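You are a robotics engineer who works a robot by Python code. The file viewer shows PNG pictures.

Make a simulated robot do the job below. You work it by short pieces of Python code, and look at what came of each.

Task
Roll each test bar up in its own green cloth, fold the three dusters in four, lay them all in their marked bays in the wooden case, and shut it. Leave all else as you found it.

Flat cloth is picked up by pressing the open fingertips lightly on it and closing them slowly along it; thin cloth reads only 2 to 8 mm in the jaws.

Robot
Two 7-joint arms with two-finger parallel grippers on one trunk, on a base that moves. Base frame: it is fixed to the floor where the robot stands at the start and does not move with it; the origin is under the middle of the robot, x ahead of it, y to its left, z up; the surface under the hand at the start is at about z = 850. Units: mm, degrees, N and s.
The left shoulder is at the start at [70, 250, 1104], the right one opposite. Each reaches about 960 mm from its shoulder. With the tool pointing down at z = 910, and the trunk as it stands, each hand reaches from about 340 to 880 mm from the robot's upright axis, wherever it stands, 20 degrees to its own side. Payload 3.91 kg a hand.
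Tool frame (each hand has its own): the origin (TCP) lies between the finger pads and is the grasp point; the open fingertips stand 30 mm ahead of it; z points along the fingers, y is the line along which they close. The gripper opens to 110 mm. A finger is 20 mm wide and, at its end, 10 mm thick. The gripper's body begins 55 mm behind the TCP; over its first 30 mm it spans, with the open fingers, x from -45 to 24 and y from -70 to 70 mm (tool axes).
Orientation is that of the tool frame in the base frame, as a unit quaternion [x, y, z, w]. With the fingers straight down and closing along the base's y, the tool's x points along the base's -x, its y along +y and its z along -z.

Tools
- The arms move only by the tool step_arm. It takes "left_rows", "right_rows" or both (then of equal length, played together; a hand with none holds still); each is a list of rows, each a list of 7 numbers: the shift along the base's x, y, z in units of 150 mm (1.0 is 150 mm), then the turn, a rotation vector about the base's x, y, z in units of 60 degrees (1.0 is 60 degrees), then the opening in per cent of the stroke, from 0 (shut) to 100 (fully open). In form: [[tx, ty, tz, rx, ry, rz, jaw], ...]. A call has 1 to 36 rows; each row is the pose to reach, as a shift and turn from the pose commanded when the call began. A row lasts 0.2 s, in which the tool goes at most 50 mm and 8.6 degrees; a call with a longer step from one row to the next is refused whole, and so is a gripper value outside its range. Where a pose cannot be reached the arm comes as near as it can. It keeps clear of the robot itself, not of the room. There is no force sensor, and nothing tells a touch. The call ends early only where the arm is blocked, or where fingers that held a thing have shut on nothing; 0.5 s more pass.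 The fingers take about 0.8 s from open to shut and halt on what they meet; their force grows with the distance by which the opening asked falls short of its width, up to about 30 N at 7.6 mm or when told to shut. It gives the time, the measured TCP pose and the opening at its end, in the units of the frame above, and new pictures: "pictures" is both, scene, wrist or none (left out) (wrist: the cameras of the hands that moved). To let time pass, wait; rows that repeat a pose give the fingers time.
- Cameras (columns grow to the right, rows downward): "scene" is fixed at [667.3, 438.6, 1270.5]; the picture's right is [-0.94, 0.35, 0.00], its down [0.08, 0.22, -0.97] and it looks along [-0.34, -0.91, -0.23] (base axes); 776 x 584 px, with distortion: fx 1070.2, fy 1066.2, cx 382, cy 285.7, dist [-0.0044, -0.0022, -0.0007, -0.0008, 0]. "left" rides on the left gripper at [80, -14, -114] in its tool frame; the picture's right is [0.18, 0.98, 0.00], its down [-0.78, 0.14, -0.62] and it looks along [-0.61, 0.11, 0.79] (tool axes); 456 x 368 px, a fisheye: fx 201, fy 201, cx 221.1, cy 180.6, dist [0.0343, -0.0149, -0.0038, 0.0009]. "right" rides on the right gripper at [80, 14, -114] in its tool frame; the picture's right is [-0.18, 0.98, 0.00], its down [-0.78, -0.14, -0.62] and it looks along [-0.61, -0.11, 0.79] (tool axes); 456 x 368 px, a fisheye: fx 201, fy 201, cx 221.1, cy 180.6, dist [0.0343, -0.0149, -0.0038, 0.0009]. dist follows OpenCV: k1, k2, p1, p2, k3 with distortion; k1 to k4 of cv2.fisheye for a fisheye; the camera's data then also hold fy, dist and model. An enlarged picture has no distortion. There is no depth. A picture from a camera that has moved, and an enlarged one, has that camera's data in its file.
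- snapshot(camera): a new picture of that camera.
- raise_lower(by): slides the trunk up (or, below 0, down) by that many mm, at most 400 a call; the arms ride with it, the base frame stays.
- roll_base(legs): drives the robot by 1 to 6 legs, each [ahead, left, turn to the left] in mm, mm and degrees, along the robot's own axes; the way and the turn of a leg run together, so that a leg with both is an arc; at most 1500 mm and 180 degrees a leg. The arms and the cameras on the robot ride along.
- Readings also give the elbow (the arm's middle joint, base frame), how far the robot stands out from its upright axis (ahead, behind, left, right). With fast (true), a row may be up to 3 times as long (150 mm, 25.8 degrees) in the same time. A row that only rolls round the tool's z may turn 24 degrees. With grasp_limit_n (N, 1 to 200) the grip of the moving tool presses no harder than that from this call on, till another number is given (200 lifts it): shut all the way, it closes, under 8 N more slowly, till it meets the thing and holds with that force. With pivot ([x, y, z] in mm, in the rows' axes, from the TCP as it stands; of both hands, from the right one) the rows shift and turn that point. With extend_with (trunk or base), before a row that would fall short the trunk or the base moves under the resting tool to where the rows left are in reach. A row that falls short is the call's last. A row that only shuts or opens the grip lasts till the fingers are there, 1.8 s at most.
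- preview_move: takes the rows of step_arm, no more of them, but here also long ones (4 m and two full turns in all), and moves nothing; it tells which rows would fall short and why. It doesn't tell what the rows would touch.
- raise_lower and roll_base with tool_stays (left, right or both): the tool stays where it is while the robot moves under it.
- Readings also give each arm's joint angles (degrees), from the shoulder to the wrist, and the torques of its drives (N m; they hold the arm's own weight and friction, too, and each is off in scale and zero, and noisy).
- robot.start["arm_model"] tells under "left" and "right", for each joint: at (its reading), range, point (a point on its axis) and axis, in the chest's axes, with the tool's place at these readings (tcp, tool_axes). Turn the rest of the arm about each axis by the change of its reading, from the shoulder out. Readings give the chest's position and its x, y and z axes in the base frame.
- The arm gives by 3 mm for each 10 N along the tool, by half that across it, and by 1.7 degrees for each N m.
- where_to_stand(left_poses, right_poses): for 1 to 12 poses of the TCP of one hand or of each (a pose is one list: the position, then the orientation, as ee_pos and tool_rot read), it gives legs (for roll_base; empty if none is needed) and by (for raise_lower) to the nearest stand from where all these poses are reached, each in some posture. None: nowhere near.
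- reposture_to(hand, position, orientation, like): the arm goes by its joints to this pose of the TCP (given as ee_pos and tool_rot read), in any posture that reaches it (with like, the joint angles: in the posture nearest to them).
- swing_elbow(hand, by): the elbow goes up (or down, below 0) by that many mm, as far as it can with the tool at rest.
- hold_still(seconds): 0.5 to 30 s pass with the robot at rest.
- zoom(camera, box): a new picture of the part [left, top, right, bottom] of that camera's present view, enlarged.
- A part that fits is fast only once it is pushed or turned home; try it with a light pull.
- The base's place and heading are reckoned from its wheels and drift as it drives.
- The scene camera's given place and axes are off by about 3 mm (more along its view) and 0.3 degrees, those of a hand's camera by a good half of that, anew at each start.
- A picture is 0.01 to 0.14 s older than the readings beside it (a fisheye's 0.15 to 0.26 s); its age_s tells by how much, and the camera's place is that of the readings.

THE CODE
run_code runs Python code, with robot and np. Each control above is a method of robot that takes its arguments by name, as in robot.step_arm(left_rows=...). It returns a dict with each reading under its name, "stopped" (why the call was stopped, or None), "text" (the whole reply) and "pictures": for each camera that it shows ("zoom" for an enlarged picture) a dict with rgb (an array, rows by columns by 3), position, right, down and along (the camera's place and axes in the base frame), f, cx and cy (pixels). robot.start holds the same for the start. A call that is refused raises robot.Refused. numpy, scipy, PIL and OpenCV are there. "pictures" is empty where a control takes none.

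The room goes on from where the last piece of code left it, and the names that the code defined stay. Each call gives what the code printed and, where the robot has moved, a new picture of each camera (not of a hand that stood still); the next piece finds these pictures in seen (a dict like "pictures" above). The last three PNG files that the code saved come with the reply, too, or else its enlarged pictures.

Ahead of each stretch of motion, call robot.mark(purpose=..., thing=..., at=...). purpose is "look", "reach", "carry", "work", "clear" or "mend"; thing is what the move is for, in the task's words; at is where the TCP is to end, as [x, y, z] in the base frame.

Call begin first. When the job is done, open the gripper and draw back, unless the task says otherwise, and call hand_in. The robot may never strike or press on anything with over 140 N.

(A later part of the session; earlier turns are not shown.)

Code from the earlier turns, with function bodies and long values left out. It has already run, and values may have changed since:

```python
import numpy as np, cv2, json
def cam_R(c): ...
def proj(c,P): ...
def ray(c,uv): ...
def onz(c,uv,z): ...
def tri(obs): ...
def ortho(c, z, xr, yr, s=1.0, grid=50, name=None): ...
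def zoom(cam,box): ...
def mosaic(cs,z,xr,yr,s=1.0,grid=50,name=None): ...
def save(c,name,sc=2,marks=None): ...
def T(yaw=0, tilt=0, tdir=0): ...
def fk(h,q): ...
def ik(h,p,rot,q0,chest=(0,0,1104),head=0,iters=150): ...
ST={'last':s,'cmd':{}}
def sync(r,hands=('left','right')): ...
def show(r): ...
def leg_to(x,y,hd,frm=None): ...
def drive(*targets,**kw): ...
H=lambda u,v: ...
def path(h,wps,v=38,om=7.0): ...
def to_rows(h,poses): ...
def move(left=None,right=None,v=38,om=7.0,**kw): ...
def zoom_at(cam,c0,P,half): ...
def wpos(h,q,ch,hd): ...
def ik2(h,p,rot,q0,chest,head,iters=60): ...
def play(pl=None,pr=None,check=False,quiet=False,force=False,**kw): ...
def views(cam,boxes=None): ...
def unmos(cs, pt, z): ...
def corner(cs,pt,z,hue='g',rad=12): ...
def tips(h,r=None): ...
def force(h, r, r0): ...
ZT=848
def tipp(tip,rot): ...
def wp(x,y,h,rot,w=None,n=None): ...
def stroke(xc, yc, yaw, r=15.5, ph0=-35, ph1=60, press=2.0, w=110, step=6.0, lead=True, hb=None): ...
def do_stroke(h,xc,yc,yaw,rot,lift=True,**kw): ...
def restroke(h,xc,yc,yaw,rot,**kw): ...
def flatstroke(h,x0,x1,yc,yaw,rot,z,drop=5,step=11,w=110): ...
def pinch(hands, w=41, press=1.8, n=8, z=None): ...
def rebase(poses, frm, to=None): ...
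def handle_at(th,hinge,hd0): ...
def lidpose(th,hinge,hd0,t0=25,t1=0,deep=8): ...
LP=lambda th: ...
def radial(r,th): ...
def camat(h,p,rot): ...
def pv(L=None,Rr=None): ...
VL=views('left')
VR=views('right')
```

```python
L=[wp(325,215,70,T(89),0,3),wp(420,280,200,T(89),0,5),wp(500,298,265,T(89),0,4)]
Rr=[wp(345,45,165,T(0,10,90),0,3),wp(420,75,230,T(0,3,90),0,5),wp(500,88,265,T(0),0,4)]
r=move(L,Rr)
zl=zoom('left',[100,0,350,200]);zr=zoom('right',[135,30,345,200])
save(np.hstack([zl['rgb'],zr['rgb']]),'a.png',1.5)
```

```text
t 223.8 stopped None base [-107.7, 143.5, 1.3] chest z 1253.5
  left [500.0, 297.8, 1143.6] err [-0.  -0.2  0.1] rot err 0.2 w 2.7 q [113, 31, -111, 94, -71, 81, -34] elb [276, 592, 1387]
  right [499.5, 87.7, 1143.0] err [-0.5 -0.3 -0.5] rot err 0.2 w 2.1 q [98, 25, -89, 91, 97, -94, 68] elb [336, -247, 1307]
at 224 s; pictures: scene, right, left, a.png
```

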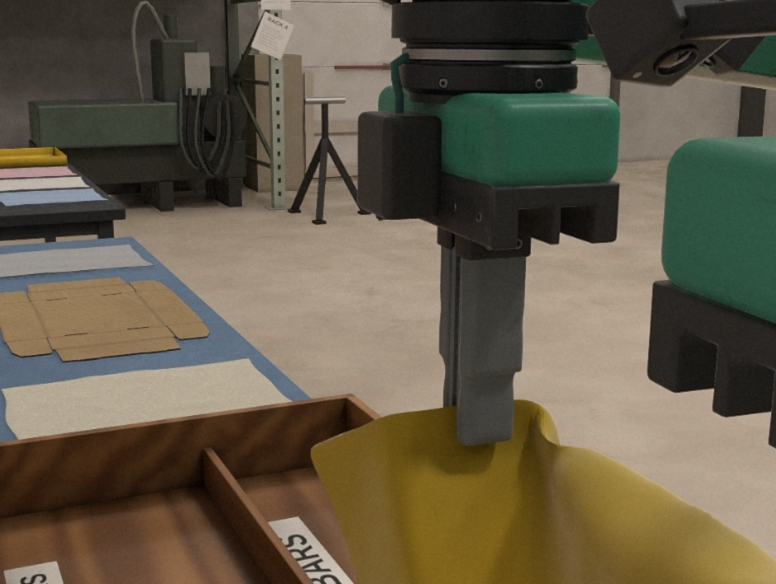

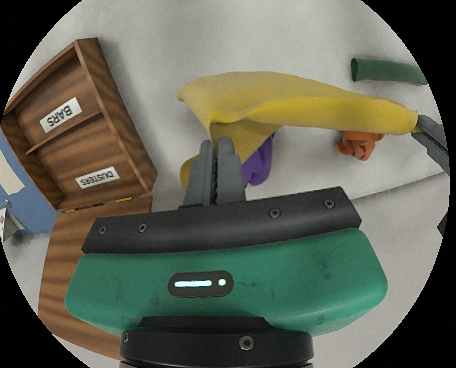

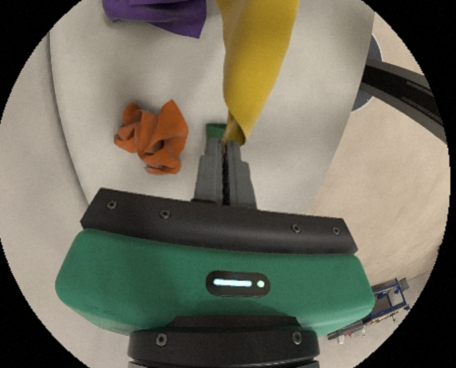

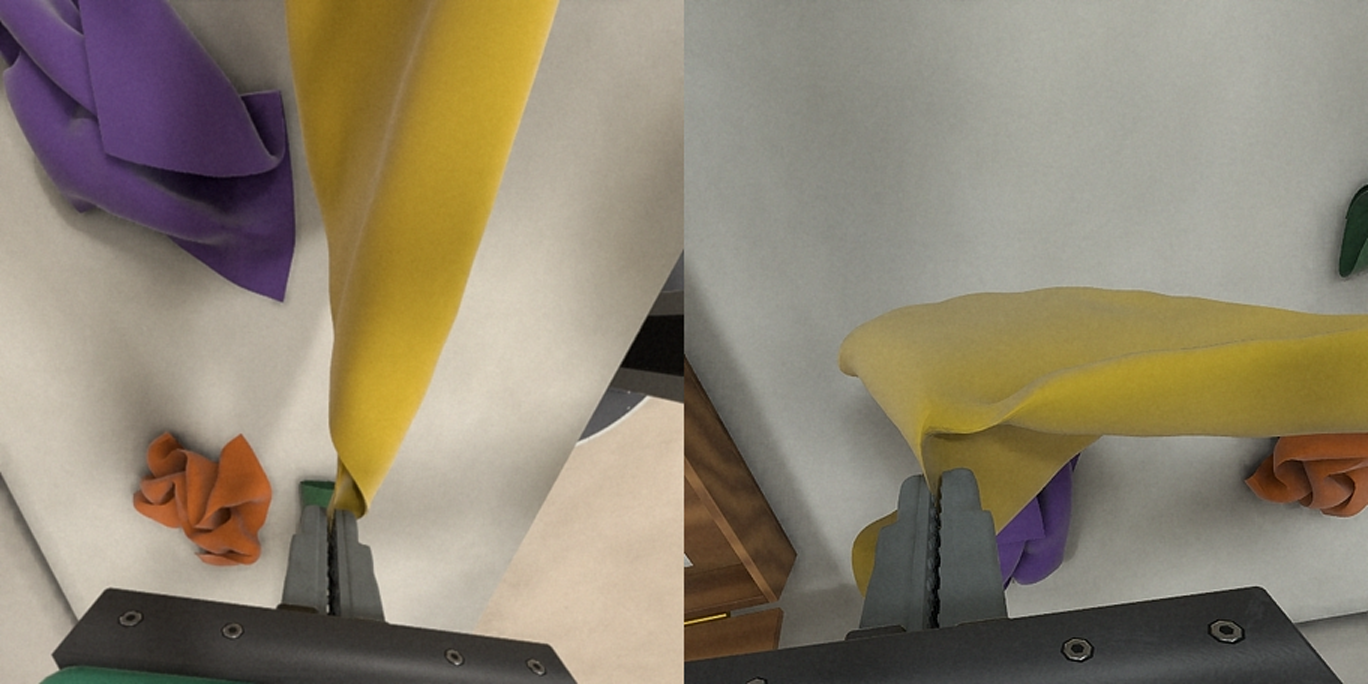

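```python
prof=[(478,232,2),(430,193,2),(365,130,3),(305,60,3),(268,14,3)]
r=move([wp(x,298,h,T(89),0,n) for x,h,n in prof],[wp(x,86,h,T(0),0,n) for x,h,n in prof],quiet=True)
r=move(right=[wp(268,86,16,T(0),30,3),wp(275,80,60,T(0),40,2),wp(440,70,130,T(20),42,6)])
VR=views('right'); mosaic(VR,ZT,(170,620),(-110,380),1.8,25,'b.png');
VL=views('left'); mosaic(VL,ZT,(170,620),(-110,380),1.8,25,'a.png');
```

```text
t 231.6 stopped None base [-107.7, 143.5, 1.3] chest z 1254.3
  left [267.7, 298.3, 893.1] err [-0.3  0.3  0.6] rot err 0.1 w 2.7 q [95, 34, -128, 129, -111, 61, 7] elb [287, 616, 1272]
  right [439.1, 69.6, 1008.4] err [-0.9 -0.4 -0.1] rot err 0.2 w 43.1 q [89, 30, -97, 104, 87, -83, 56] elb [325, -281, 1247]
at 232 s; pictures: scene, right, left, b.png, a.png
```

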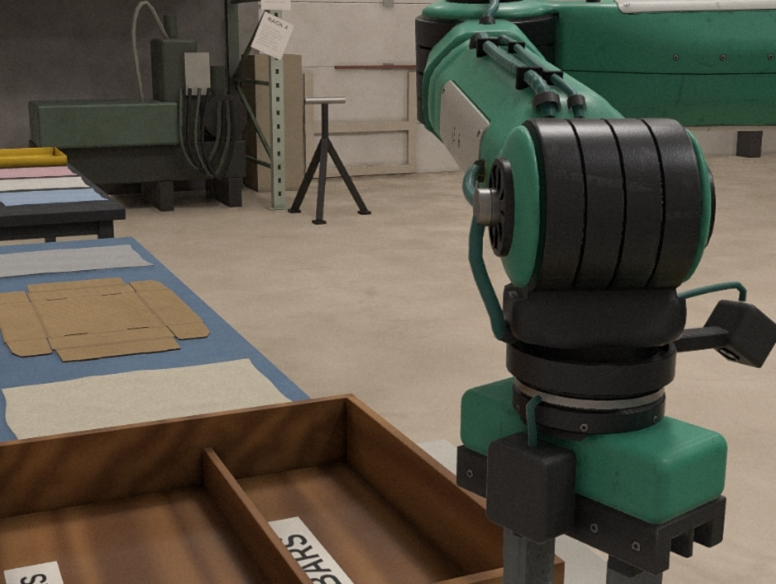

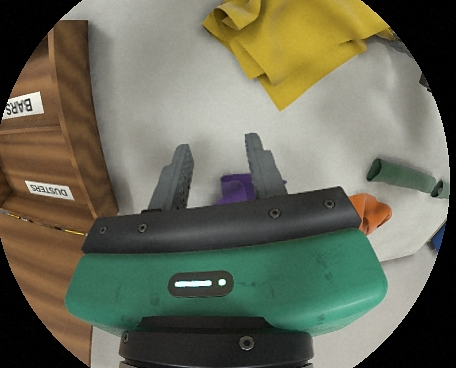

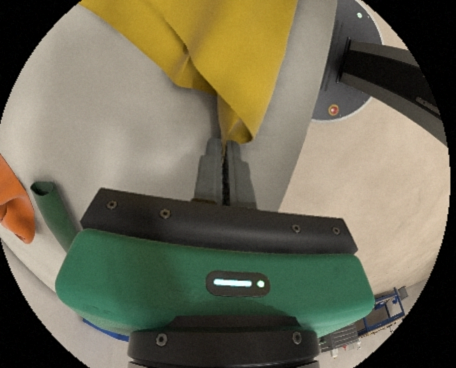

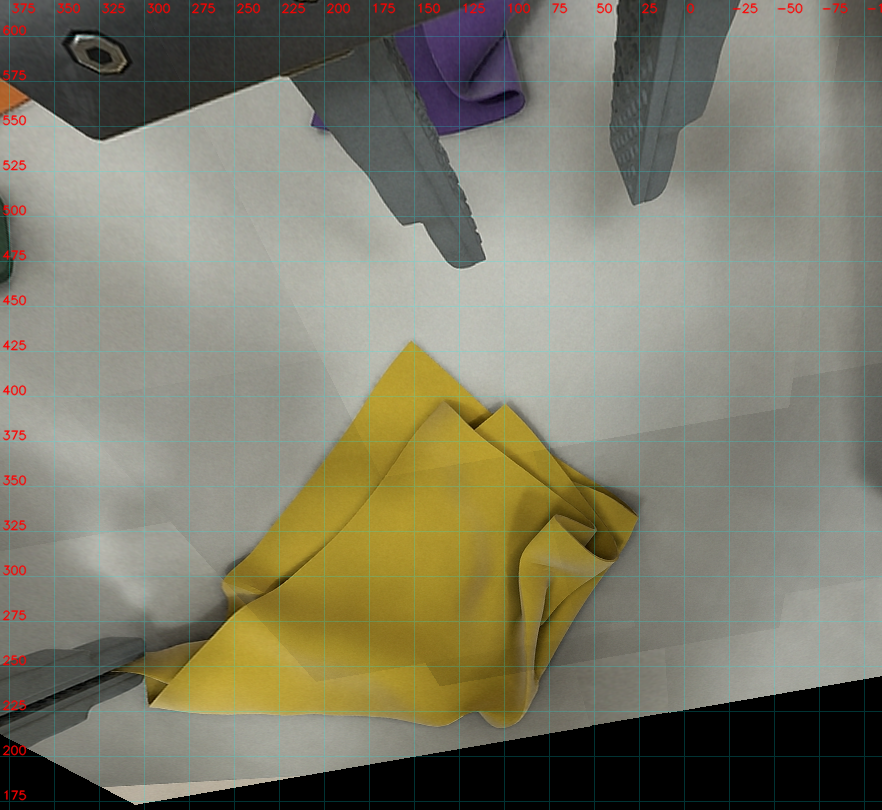

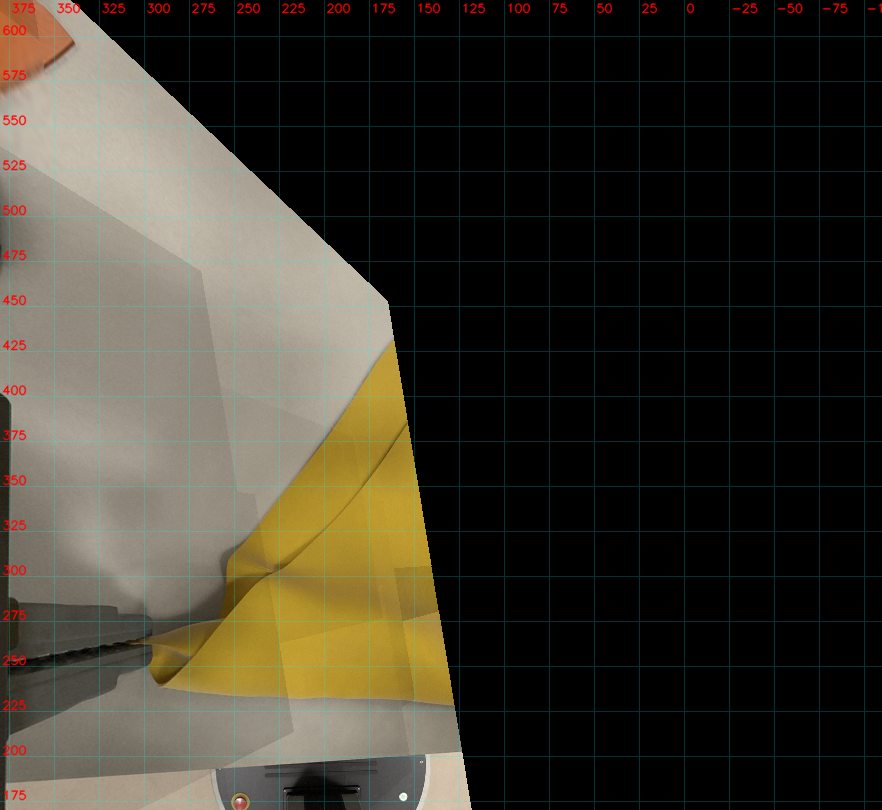

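```python
r=move(right=[([402,160,915],T(53),44,6)],quiet=True)
VR=views('right'); mosaic(VR,ZT,(300,480),(60,280),4,10,'b.png');
```

```text
at 234 s; pictures: scene, right, b.png
```

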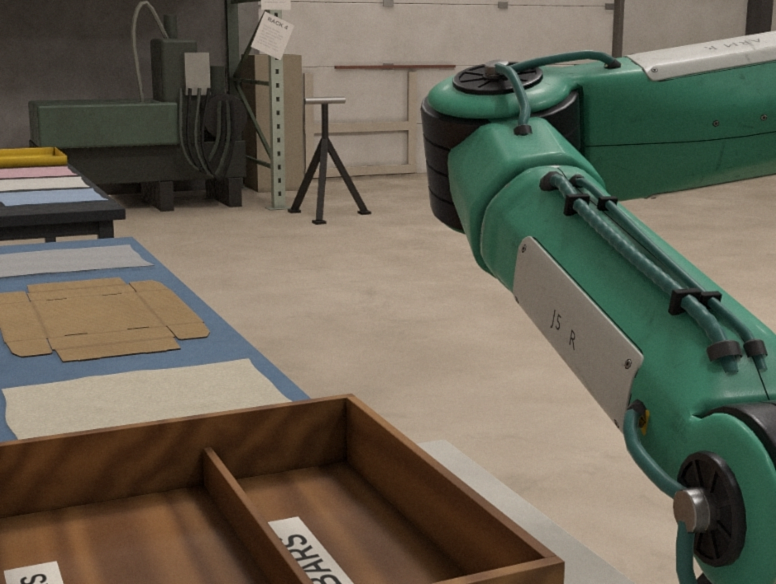

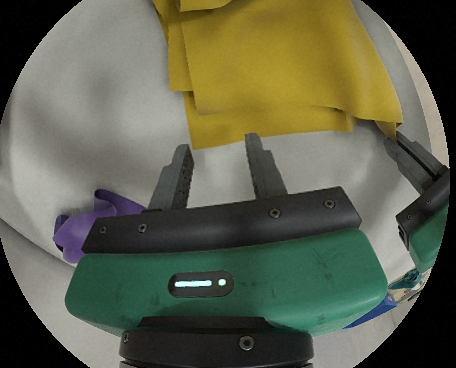

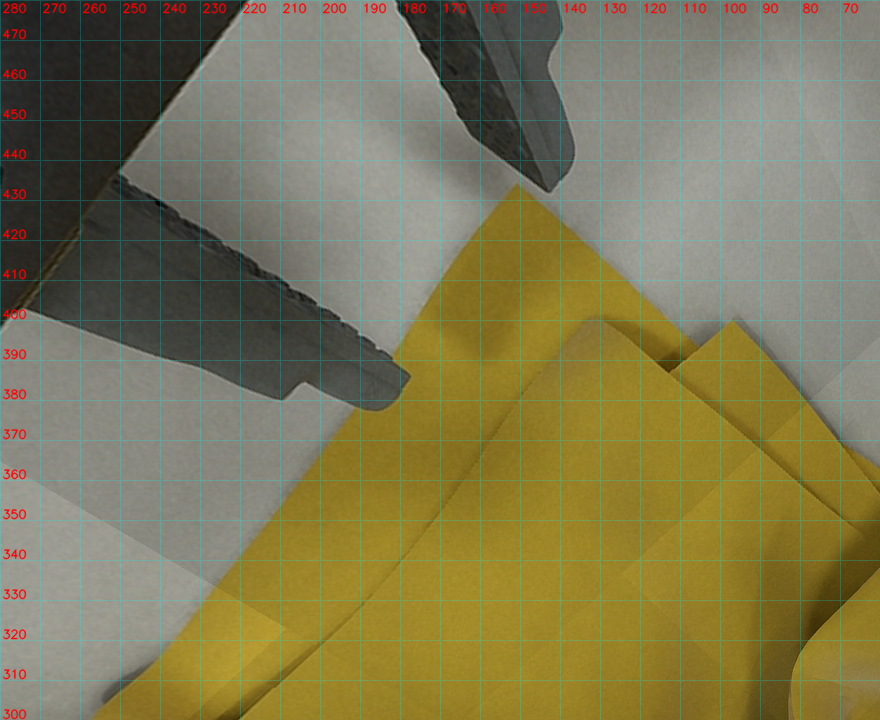

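```python
r=pinch({'right':([402.7,160],T(54),[0,0])},w=42,press=3.0,n=8,z={'right':879})
save(zoom('right',[130,60,320,220]),'a.png',1.3)
```

```text
right z 879.1 err 3.1 [-0.1 -0.6  7.3]
t 244.3 stopped None base [-107.7, 143.5, 1.3] chest z 1253.8
  left [267.6, 298.8, 893.1] err [-0.4  0.8  0.6] rot err 0.1 w 2.7 q [95, 34, -128, 129, -111, 61, 7] elb [287, 616, 1272]
  right [402.6, 160.7, 879.1] err [-0.1  0.7  3.1] rot err 0.2 w 4.9 q [79, 17, -105, 97, 77, -74, 31] elb [348, -192, 1177]
at 244 s; pictures: scene, right, a.png
```

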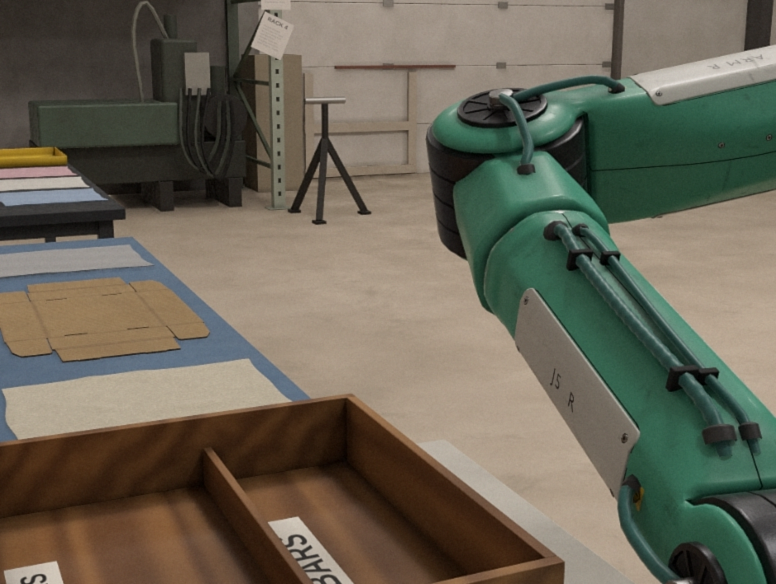

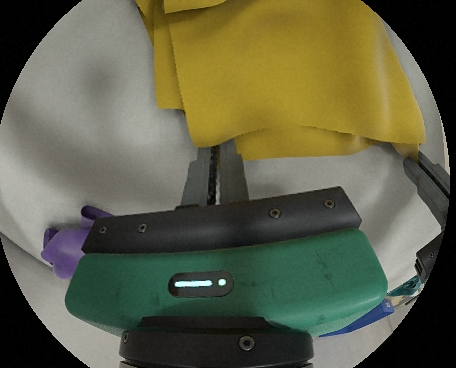

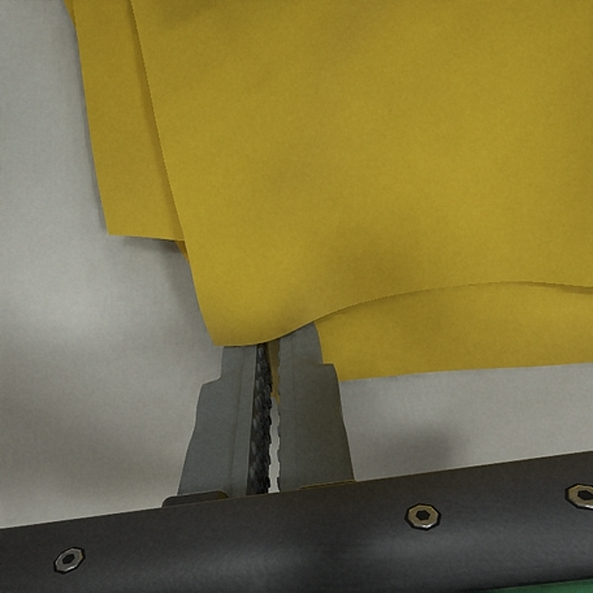

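```python
L=[wp(285,298,70,T(85),0,3),wp(350,280,200,T(65),0,4),wp(400,262,325,T(45),0,4)]
Rr=[wp(402,148,60,T(50),0,3),wp(402,85,195,T(25),0,4),wp(400,45,325,T(0),0,4)]
r=move(L,Rr)
zl=zoom('left',[100,0,350,200]);zr=zoom('right',[135,30,375,200])
save(np.hstack([zl['rgb'],zr['rgb']]),'a.png',1.5)
```

```text
t 247.7 stopped None base [-107.7, 143.5, 1.2] chest z 1254.4
  left [400.4, 262.3, 1204.0] err [0.4 0.3 0.5] rot err 0.1 w 2.7 q [120, 33, -105, 109, -66, 84, -65] elb [251, 603, 1423]
  right [399.1, 45.5, 1203.1] err [-0.9  0.5 -0.4] rot err 0.1 w 2.5 q [106, 35, -88, 110, 106, -96, 78] elb [296, -309, 1349]
at 248 s; pictures: scene, right, left, a.png
```

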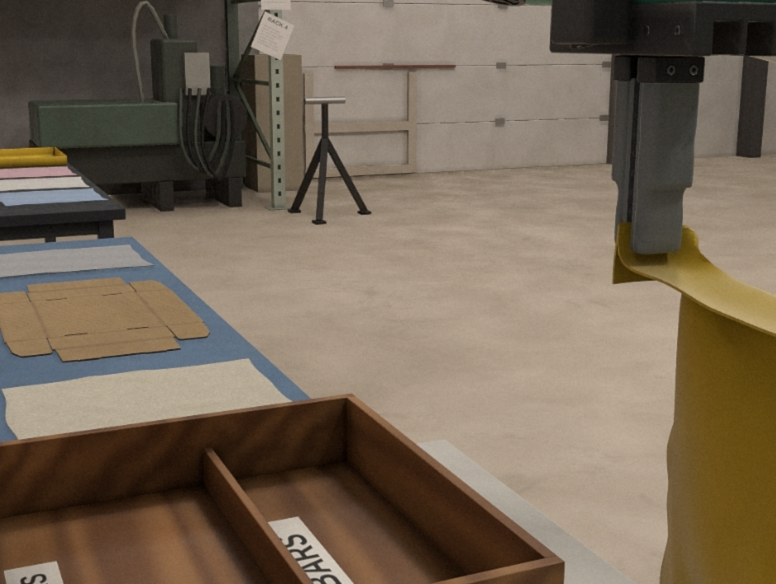

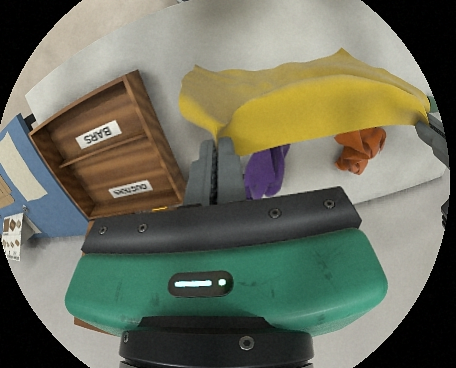

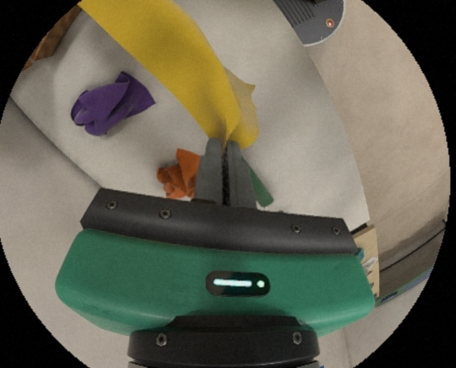

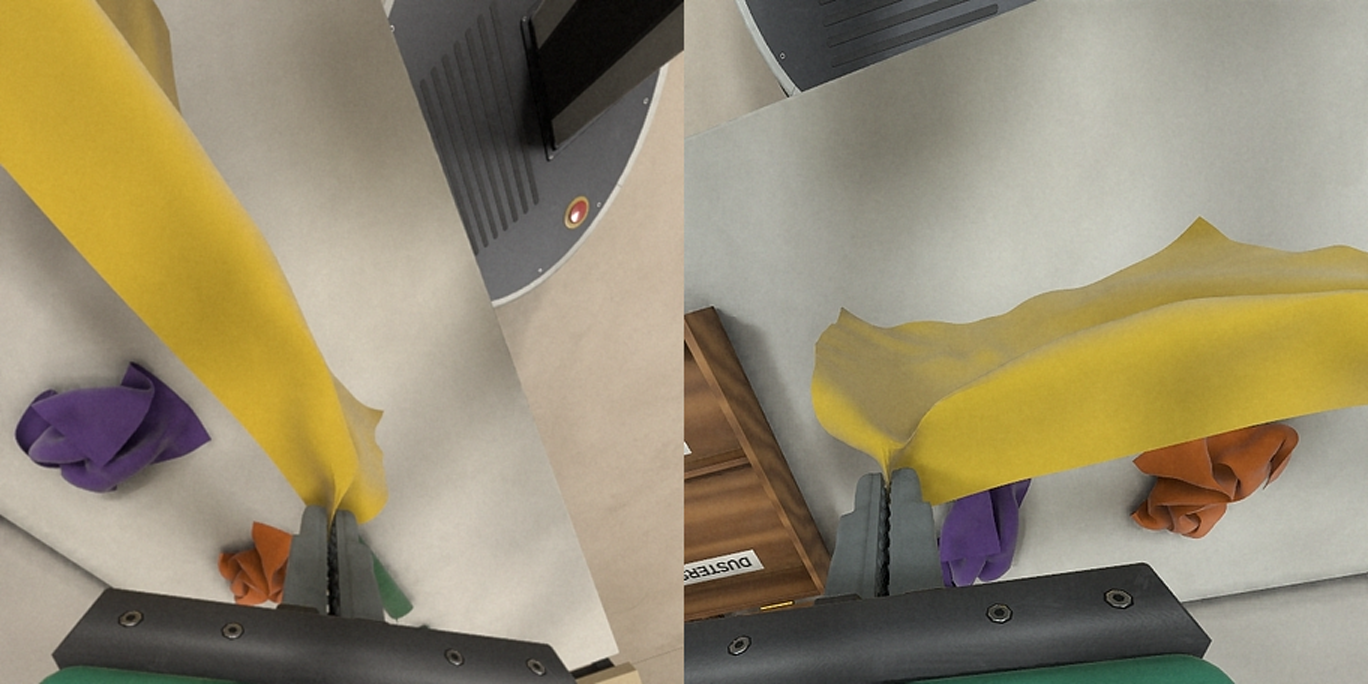

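```python
Pb,e=tri([(zl,(383/1.5,411/1.5)),(zr,((1200-684)/1.5,217/1.5))]); print(Pb,e)
print(onz(zr,[((841-684)/1.5,308/1.5)],Pb[2]))
```

```text
[340.3 296.1 925.3] [4.1 4.1]
[[343.97431835   4.98094878 925.3       ]]
at 248 s; pictures: none, as the robot has not moved
```

```python
robot.mark(purpose='work',thing='yellow duster',at=[440,40,886])
prof=[(500,300,3),(528,268,2),(508,245,2),(468,211,2),(418,167,3),(372,127,3),(345,103,2)]
r=move([wp(x-6,266,h-3,T(45),0,n) for x,h,n in prof],[wp(x+4,41,h,T(0),0,n) for x,h,n in prof])
VR=views('right'); mosaic(VR,ZT,(220,560),(-60,360),2,25,'b.png');
VL=views('left'); mosaic(VL,ZT,(220,560),(-60,360),2,25,'a.png');
```

```text
t 251.6 stopped None base [-107.7, 143.5, 1.3] chest z 1263.0
  left [340.0, 265.8, 978.2] err [ 1.  -0.2 -0.3] rot err 0.2 w 2.7 q [101, 32, -118, 121, -94, 66, -49] elb [291, 602, 1322]
  right [348.1, 42.1, 980.6] err [-0.9  1.1 -0.9] rot err 0.4 w 2.5 q [86, 37, -100, 121, 80, -80, 86] elb [301, -322, 1235]
at 252 s; pictures: scene, right, left, b.png, a.png
```

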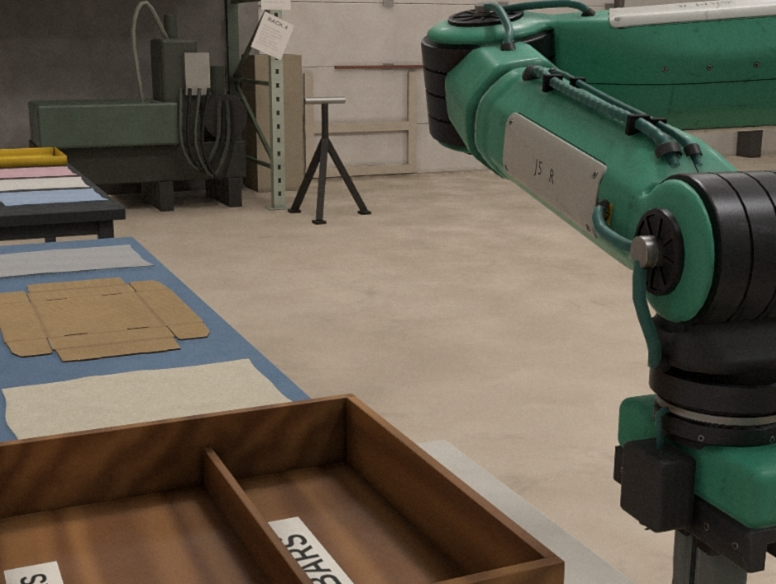

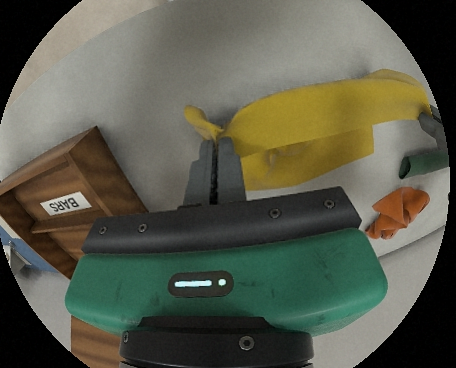

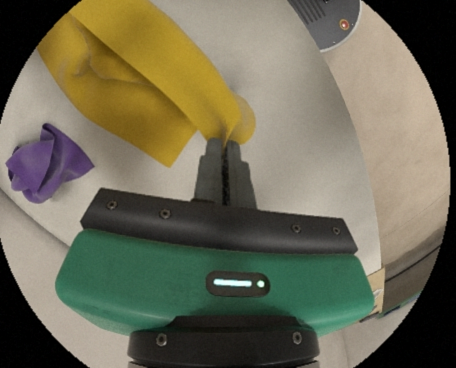

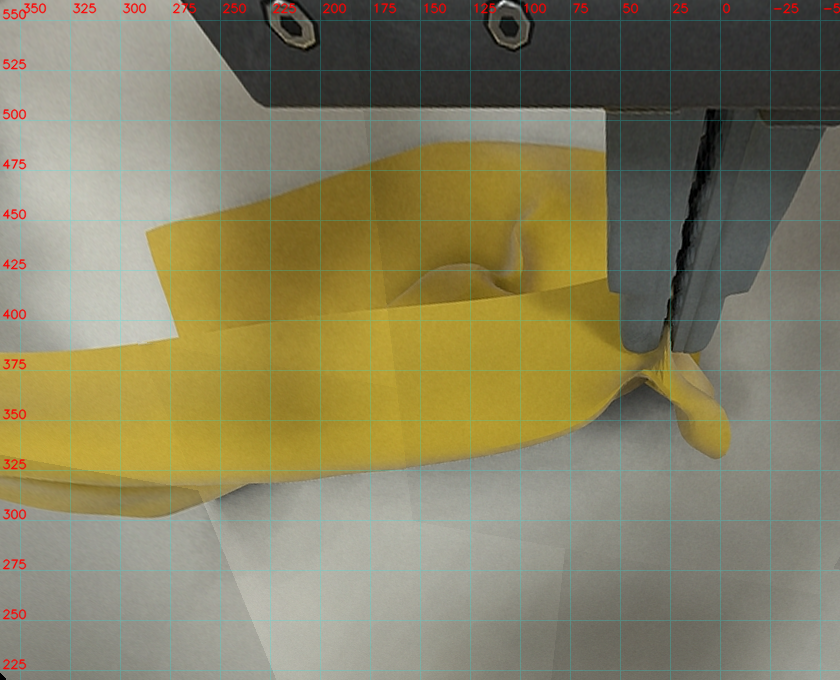

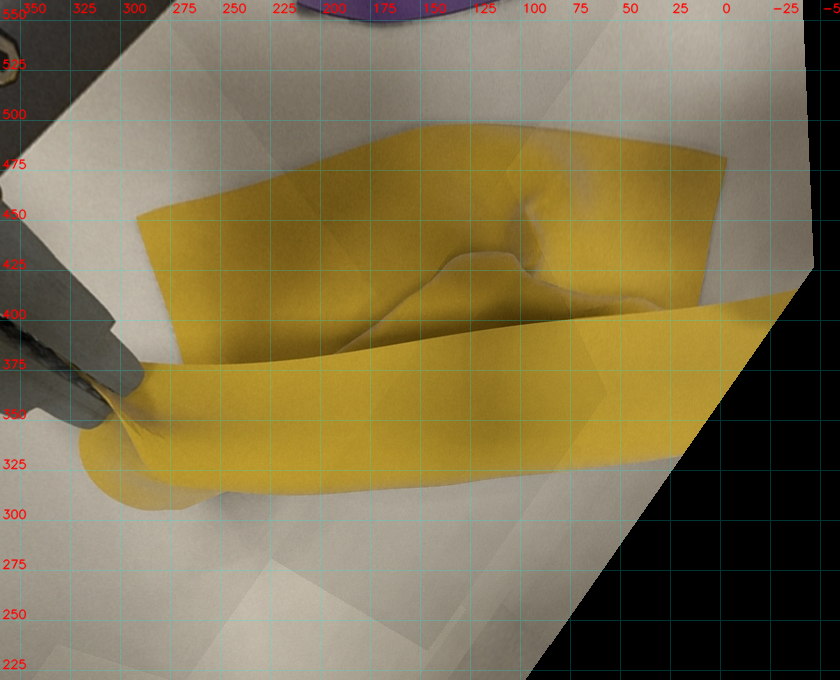

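```python
prof=[(310,118,3),(275,122,3),(250,118,3)]
r=move([wp(x-4,266,h-3,T(45),0,n) for x,h,n in prof],[wp(x+2,41,h,T(0),0,n) for x,h,n in prof])
VR=views('right'); mosaic(VR,ZT,(180,520),(-60,360),2,25,'b.png');
VL=views('left'); mosaic(VL,ZT,(180,520),(-60,360),2,25,'a.png');
```

```text
t 253.9 stopped None base [-107.7, 143.5, 1.3] chest z 1262.7
  left [246.9, 266.1, 993.4] err [ 0.9  0.1 -0.1] rot err 0.4 w 2.7 q [103, 33, -118, 136, -99, 67, -34] elb [288, 605, 1329]
  right [251.4, 42.1, 995.6] err [-0.6  1.1 -0.9] rot err 0.4 w 2.5 q [86, 37, -101, 136, 78, -83, 101] elb [300, -323, 1234]
at 254 s; pictures: scene, right, left, b.png, a.png
```

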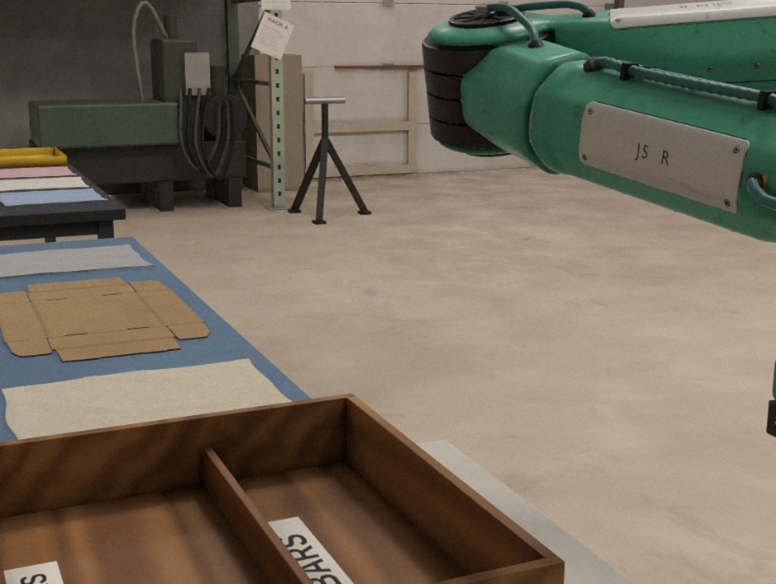

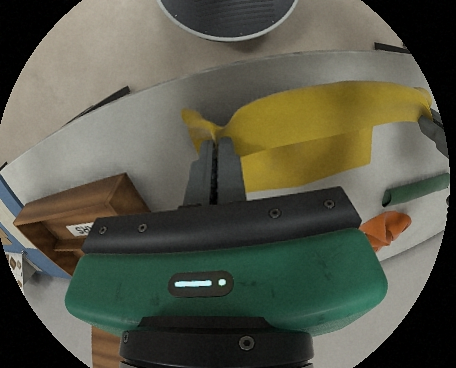

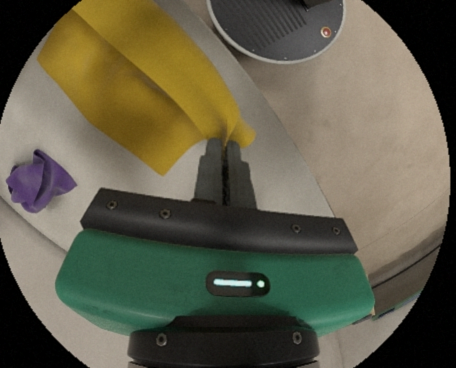

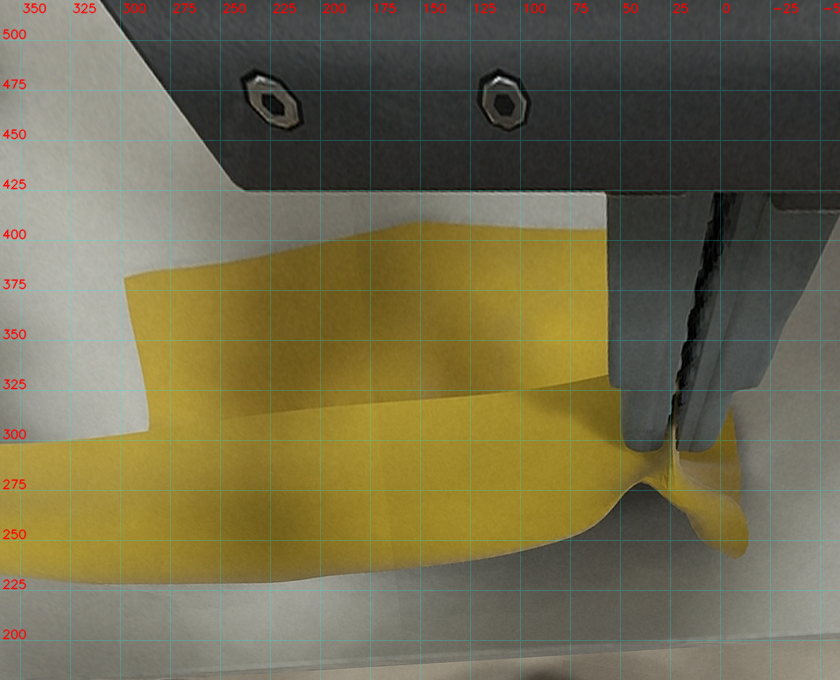

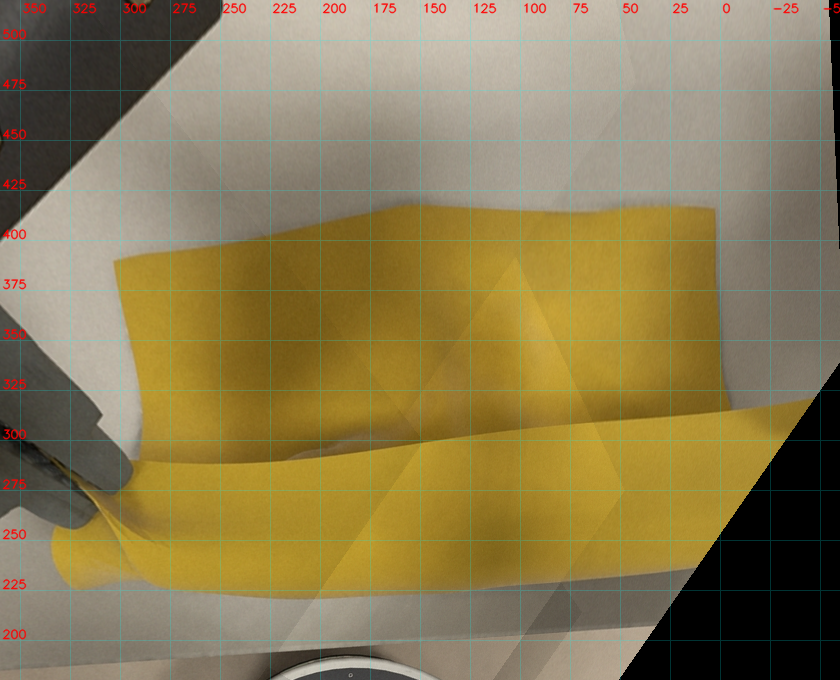

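```python
L=[wp(236,266,92,T(45),0,2),wp(250,266,80,T(46),0,2),wp(300,266,66,T(48),0,3),wp(345,266,42,T(50),0,3),wp(360,266,26,T(50),0,2)]
Rr=[wp(248,41,95,T(0),0,2),wp(265,40,83,T(1),0,2),wp(320,40,69,T(3),0,3),wp(370,39,44,T(5),0,3),wp(386,39,28,T(5),0,2)]
r=move(L,Rr)
VR=views('right'); mosaic(VR,ZT,(180,520),(-60,360),2,25,'b.png');
VL=views('left'); mosaic(VL,ZT,(180,520),(-60,360),2,25,'a.png');
```

```text
t 256.7 stopped None base [-107.7, 143.5, 1.3] chest z 1263.3
  left [360.9, 264.3, 904.1] err [ 0.9 -1.7 -0.4] rot err 0.4 w 2.7 q [94, 29, -122, 114, -100, 61, -45] elb [306, 585, 1278]
  right [385.0, 40.6, 905.7] err [-1.   1.6 -0.8] rot err 0.4 w 2.5 q [80, 35, -104, 111, 75, -74, 76] elb [304, -308, 1201]
at 257 s; pictures: scene, right, left, b.png, a.png
```

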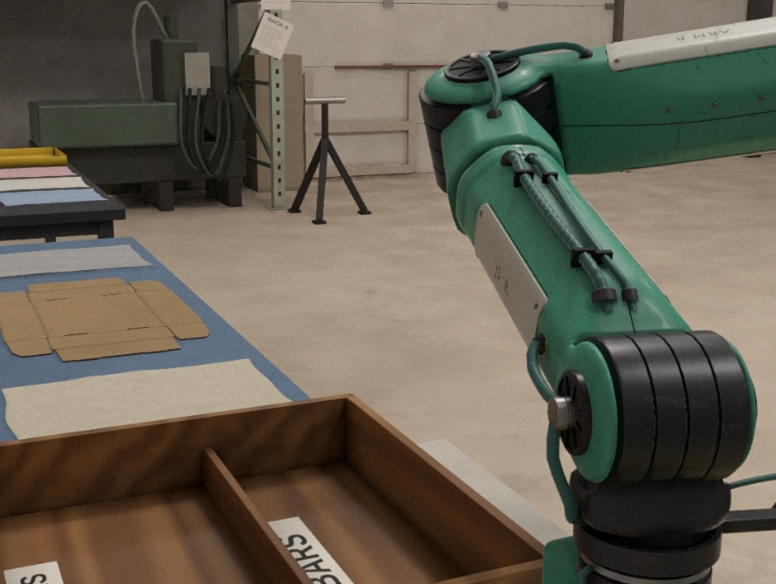

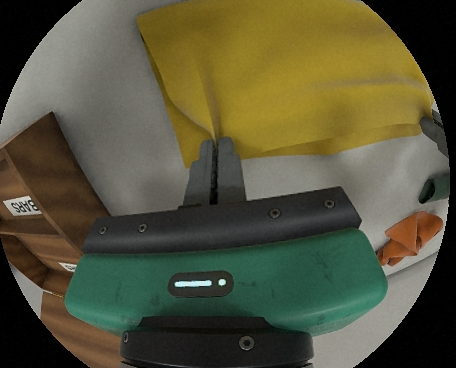

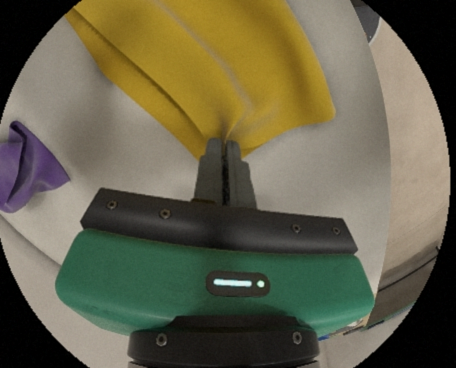

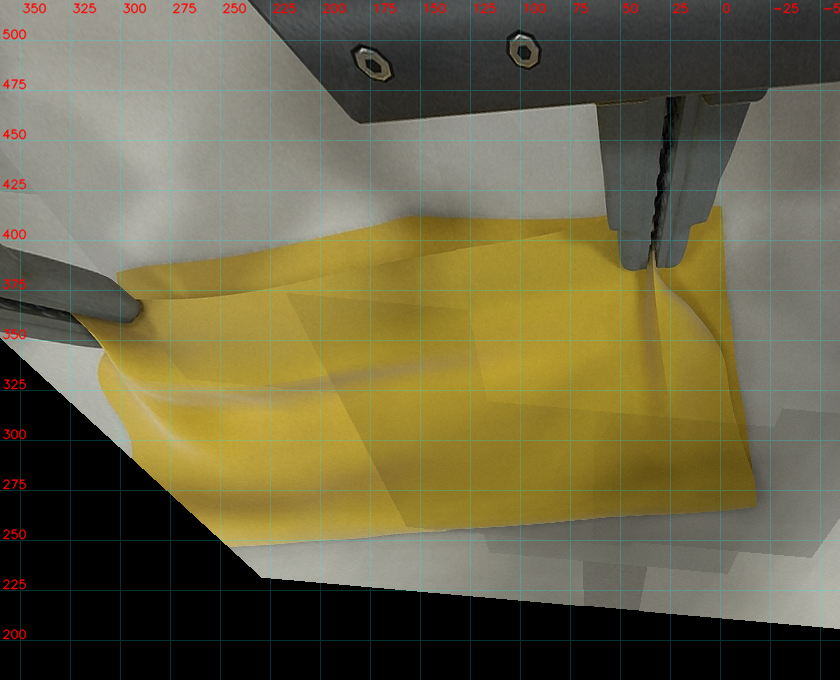

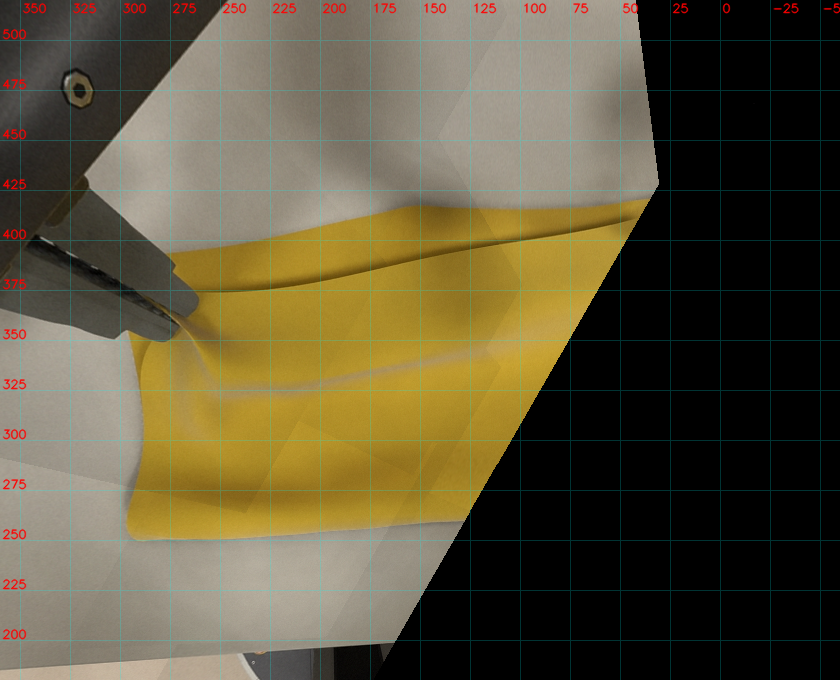

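```python
L=[wp(376,266,7,T(50),0,3),wp(376,266,8,T(50),36,3),wp(380,272,50,T(55),42,3),wp(400,300,130,T(100),42,6)]
Rr=[wp(405,39,7,T(5),0,3),wp(405,38,8,T(5),40,3),wp(405,36,50,T(5),46,3),wp(340,70,130,T(5),50,6)]
r=move(L,Rr,om=8)
VR=views('right'); mosaic(VR,ZT,(180,520),(-60,360),2,25,'b.png');
VL=views('left'); mosaic(VL,ZT,(180,520),(-60,360),2,25,'a.png');
```

```text
t 261.1 stopped None base [-107.7, 143.5, 1.3] chest z 1264.3
  left [399.8, 300.1, 1008.5] err [-0.2  0.1  0. ] rot err 0.3 w 42.6 q [104, 36, -117, 114, -87, 68, -7] elb [275, 624, 1334]
  right [338.2, 70.3, 1008.4] err [-1.8  0.3 -0.1] rot err 0.2 w 50.5 q [88, 33, -99, 121, 84, -82, 86] elb [317, -296, 1252]
at 261 s; pictures: scene, right, left, b.png, a.png
```

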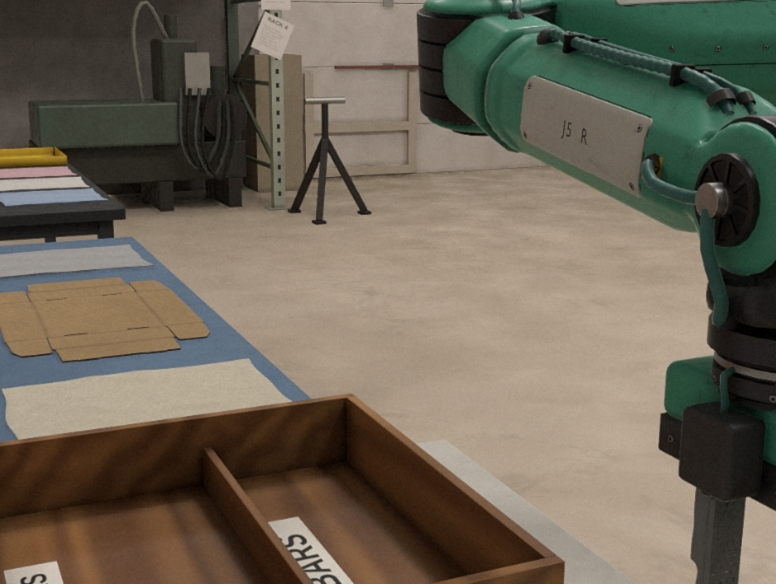

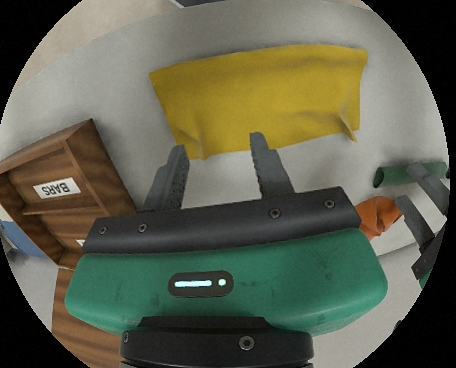

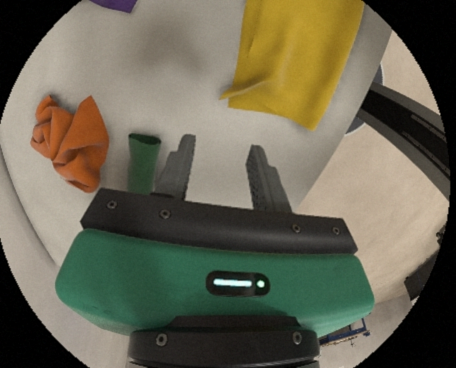

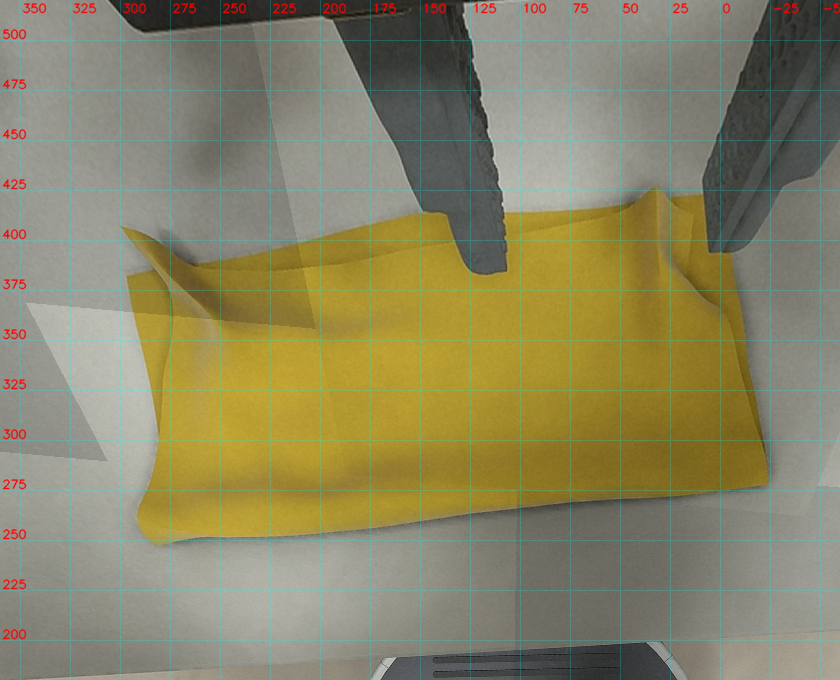

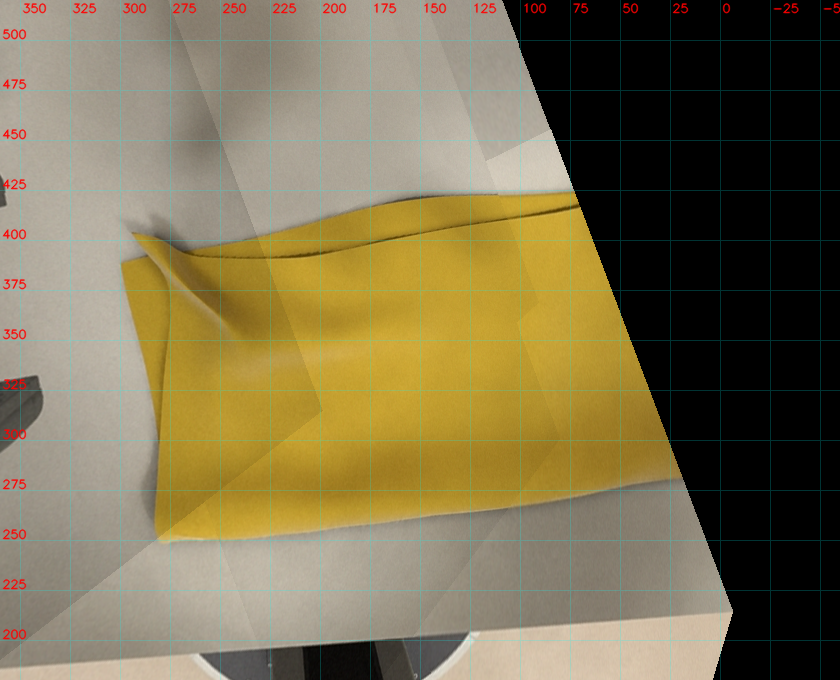

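```python
def tcp_on(xy,rot,zs):
    low=abs(rot.apply([10,0,0])[2])
    return tipp([xy[0],xy[1],zs+low],rot)
def pinch2(hands,w=42,press=3.2,n=8,pre=True):
    # hands: {h:(tip xy, rot, surface z, shift)}
    P={h:tcp_on(v[0],v[1],v[2]) for h,v in hands.items()}
    r0=move(**{h:[(P[h]+[0,0,7],v[1],w,4)] for h,v in hands.items()},quiet=True)
    r=move(**{h:[(P[h]-[0,0,press],None,w,2)] for h in hands},quiet=True)
    for h in hands:
        e=r[h+'_ee_pos'][2]-ST['cmd'][h][0][2]; print(h,'give %.1f'%e,force(h,r,r0),np.round(np.array(r[h+'_joint torques'])-r0[h+'_joint torques'],2)[4:])
        P[h]=P[h]-[0,0,press+(max(0,press-e) if e<press-1.2 else 0)]
    return move(**{h:[(P[h],None,w-4,1),(P[h]+np.r_[v[3],0],None,0,n)] for h,v in hands.items()})
rL=T(187.5,10,187.5); rR=T(7.5,10,7.5)
robot.mark(purpose='reach',thing='yellow duster',at=[272,133,880])
r=move([wp(410,230,90,T(150,6,187),64,7),wp(393,149,45,rL,64,6)],[wp(276,133,45,rR,64,6)],om=8)
VR=views('right'); mosaic(VR,ZT+1,(180,520),(-60,360),2,25,'b.png');
VL=views('left'); mosaic(VL,ZT+1,(180,520),(-60,360),2,25,'a.png');
```

```text
t 264.2 stopped None base [-107.7, 143.5, 1.3] chest z 1262.1
  left [398.3, 149.3, 922.6] err [ 0.1 -0.4 -0.4] rot err 0.4 w 63.6 q [94, 12, -117, 94, -77, 64, 82] elb [346, 474, 1278]
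  right [269.6, 132.5, 923.1] err [-1.2  0.2  0.1] rot err 0.3 w 64.4 q [80, 20, -108, 126, 60, -81, 105] elb [342, -218, 1190]
at 264 s; pictures: scene, right, left, b.png, a.png
```

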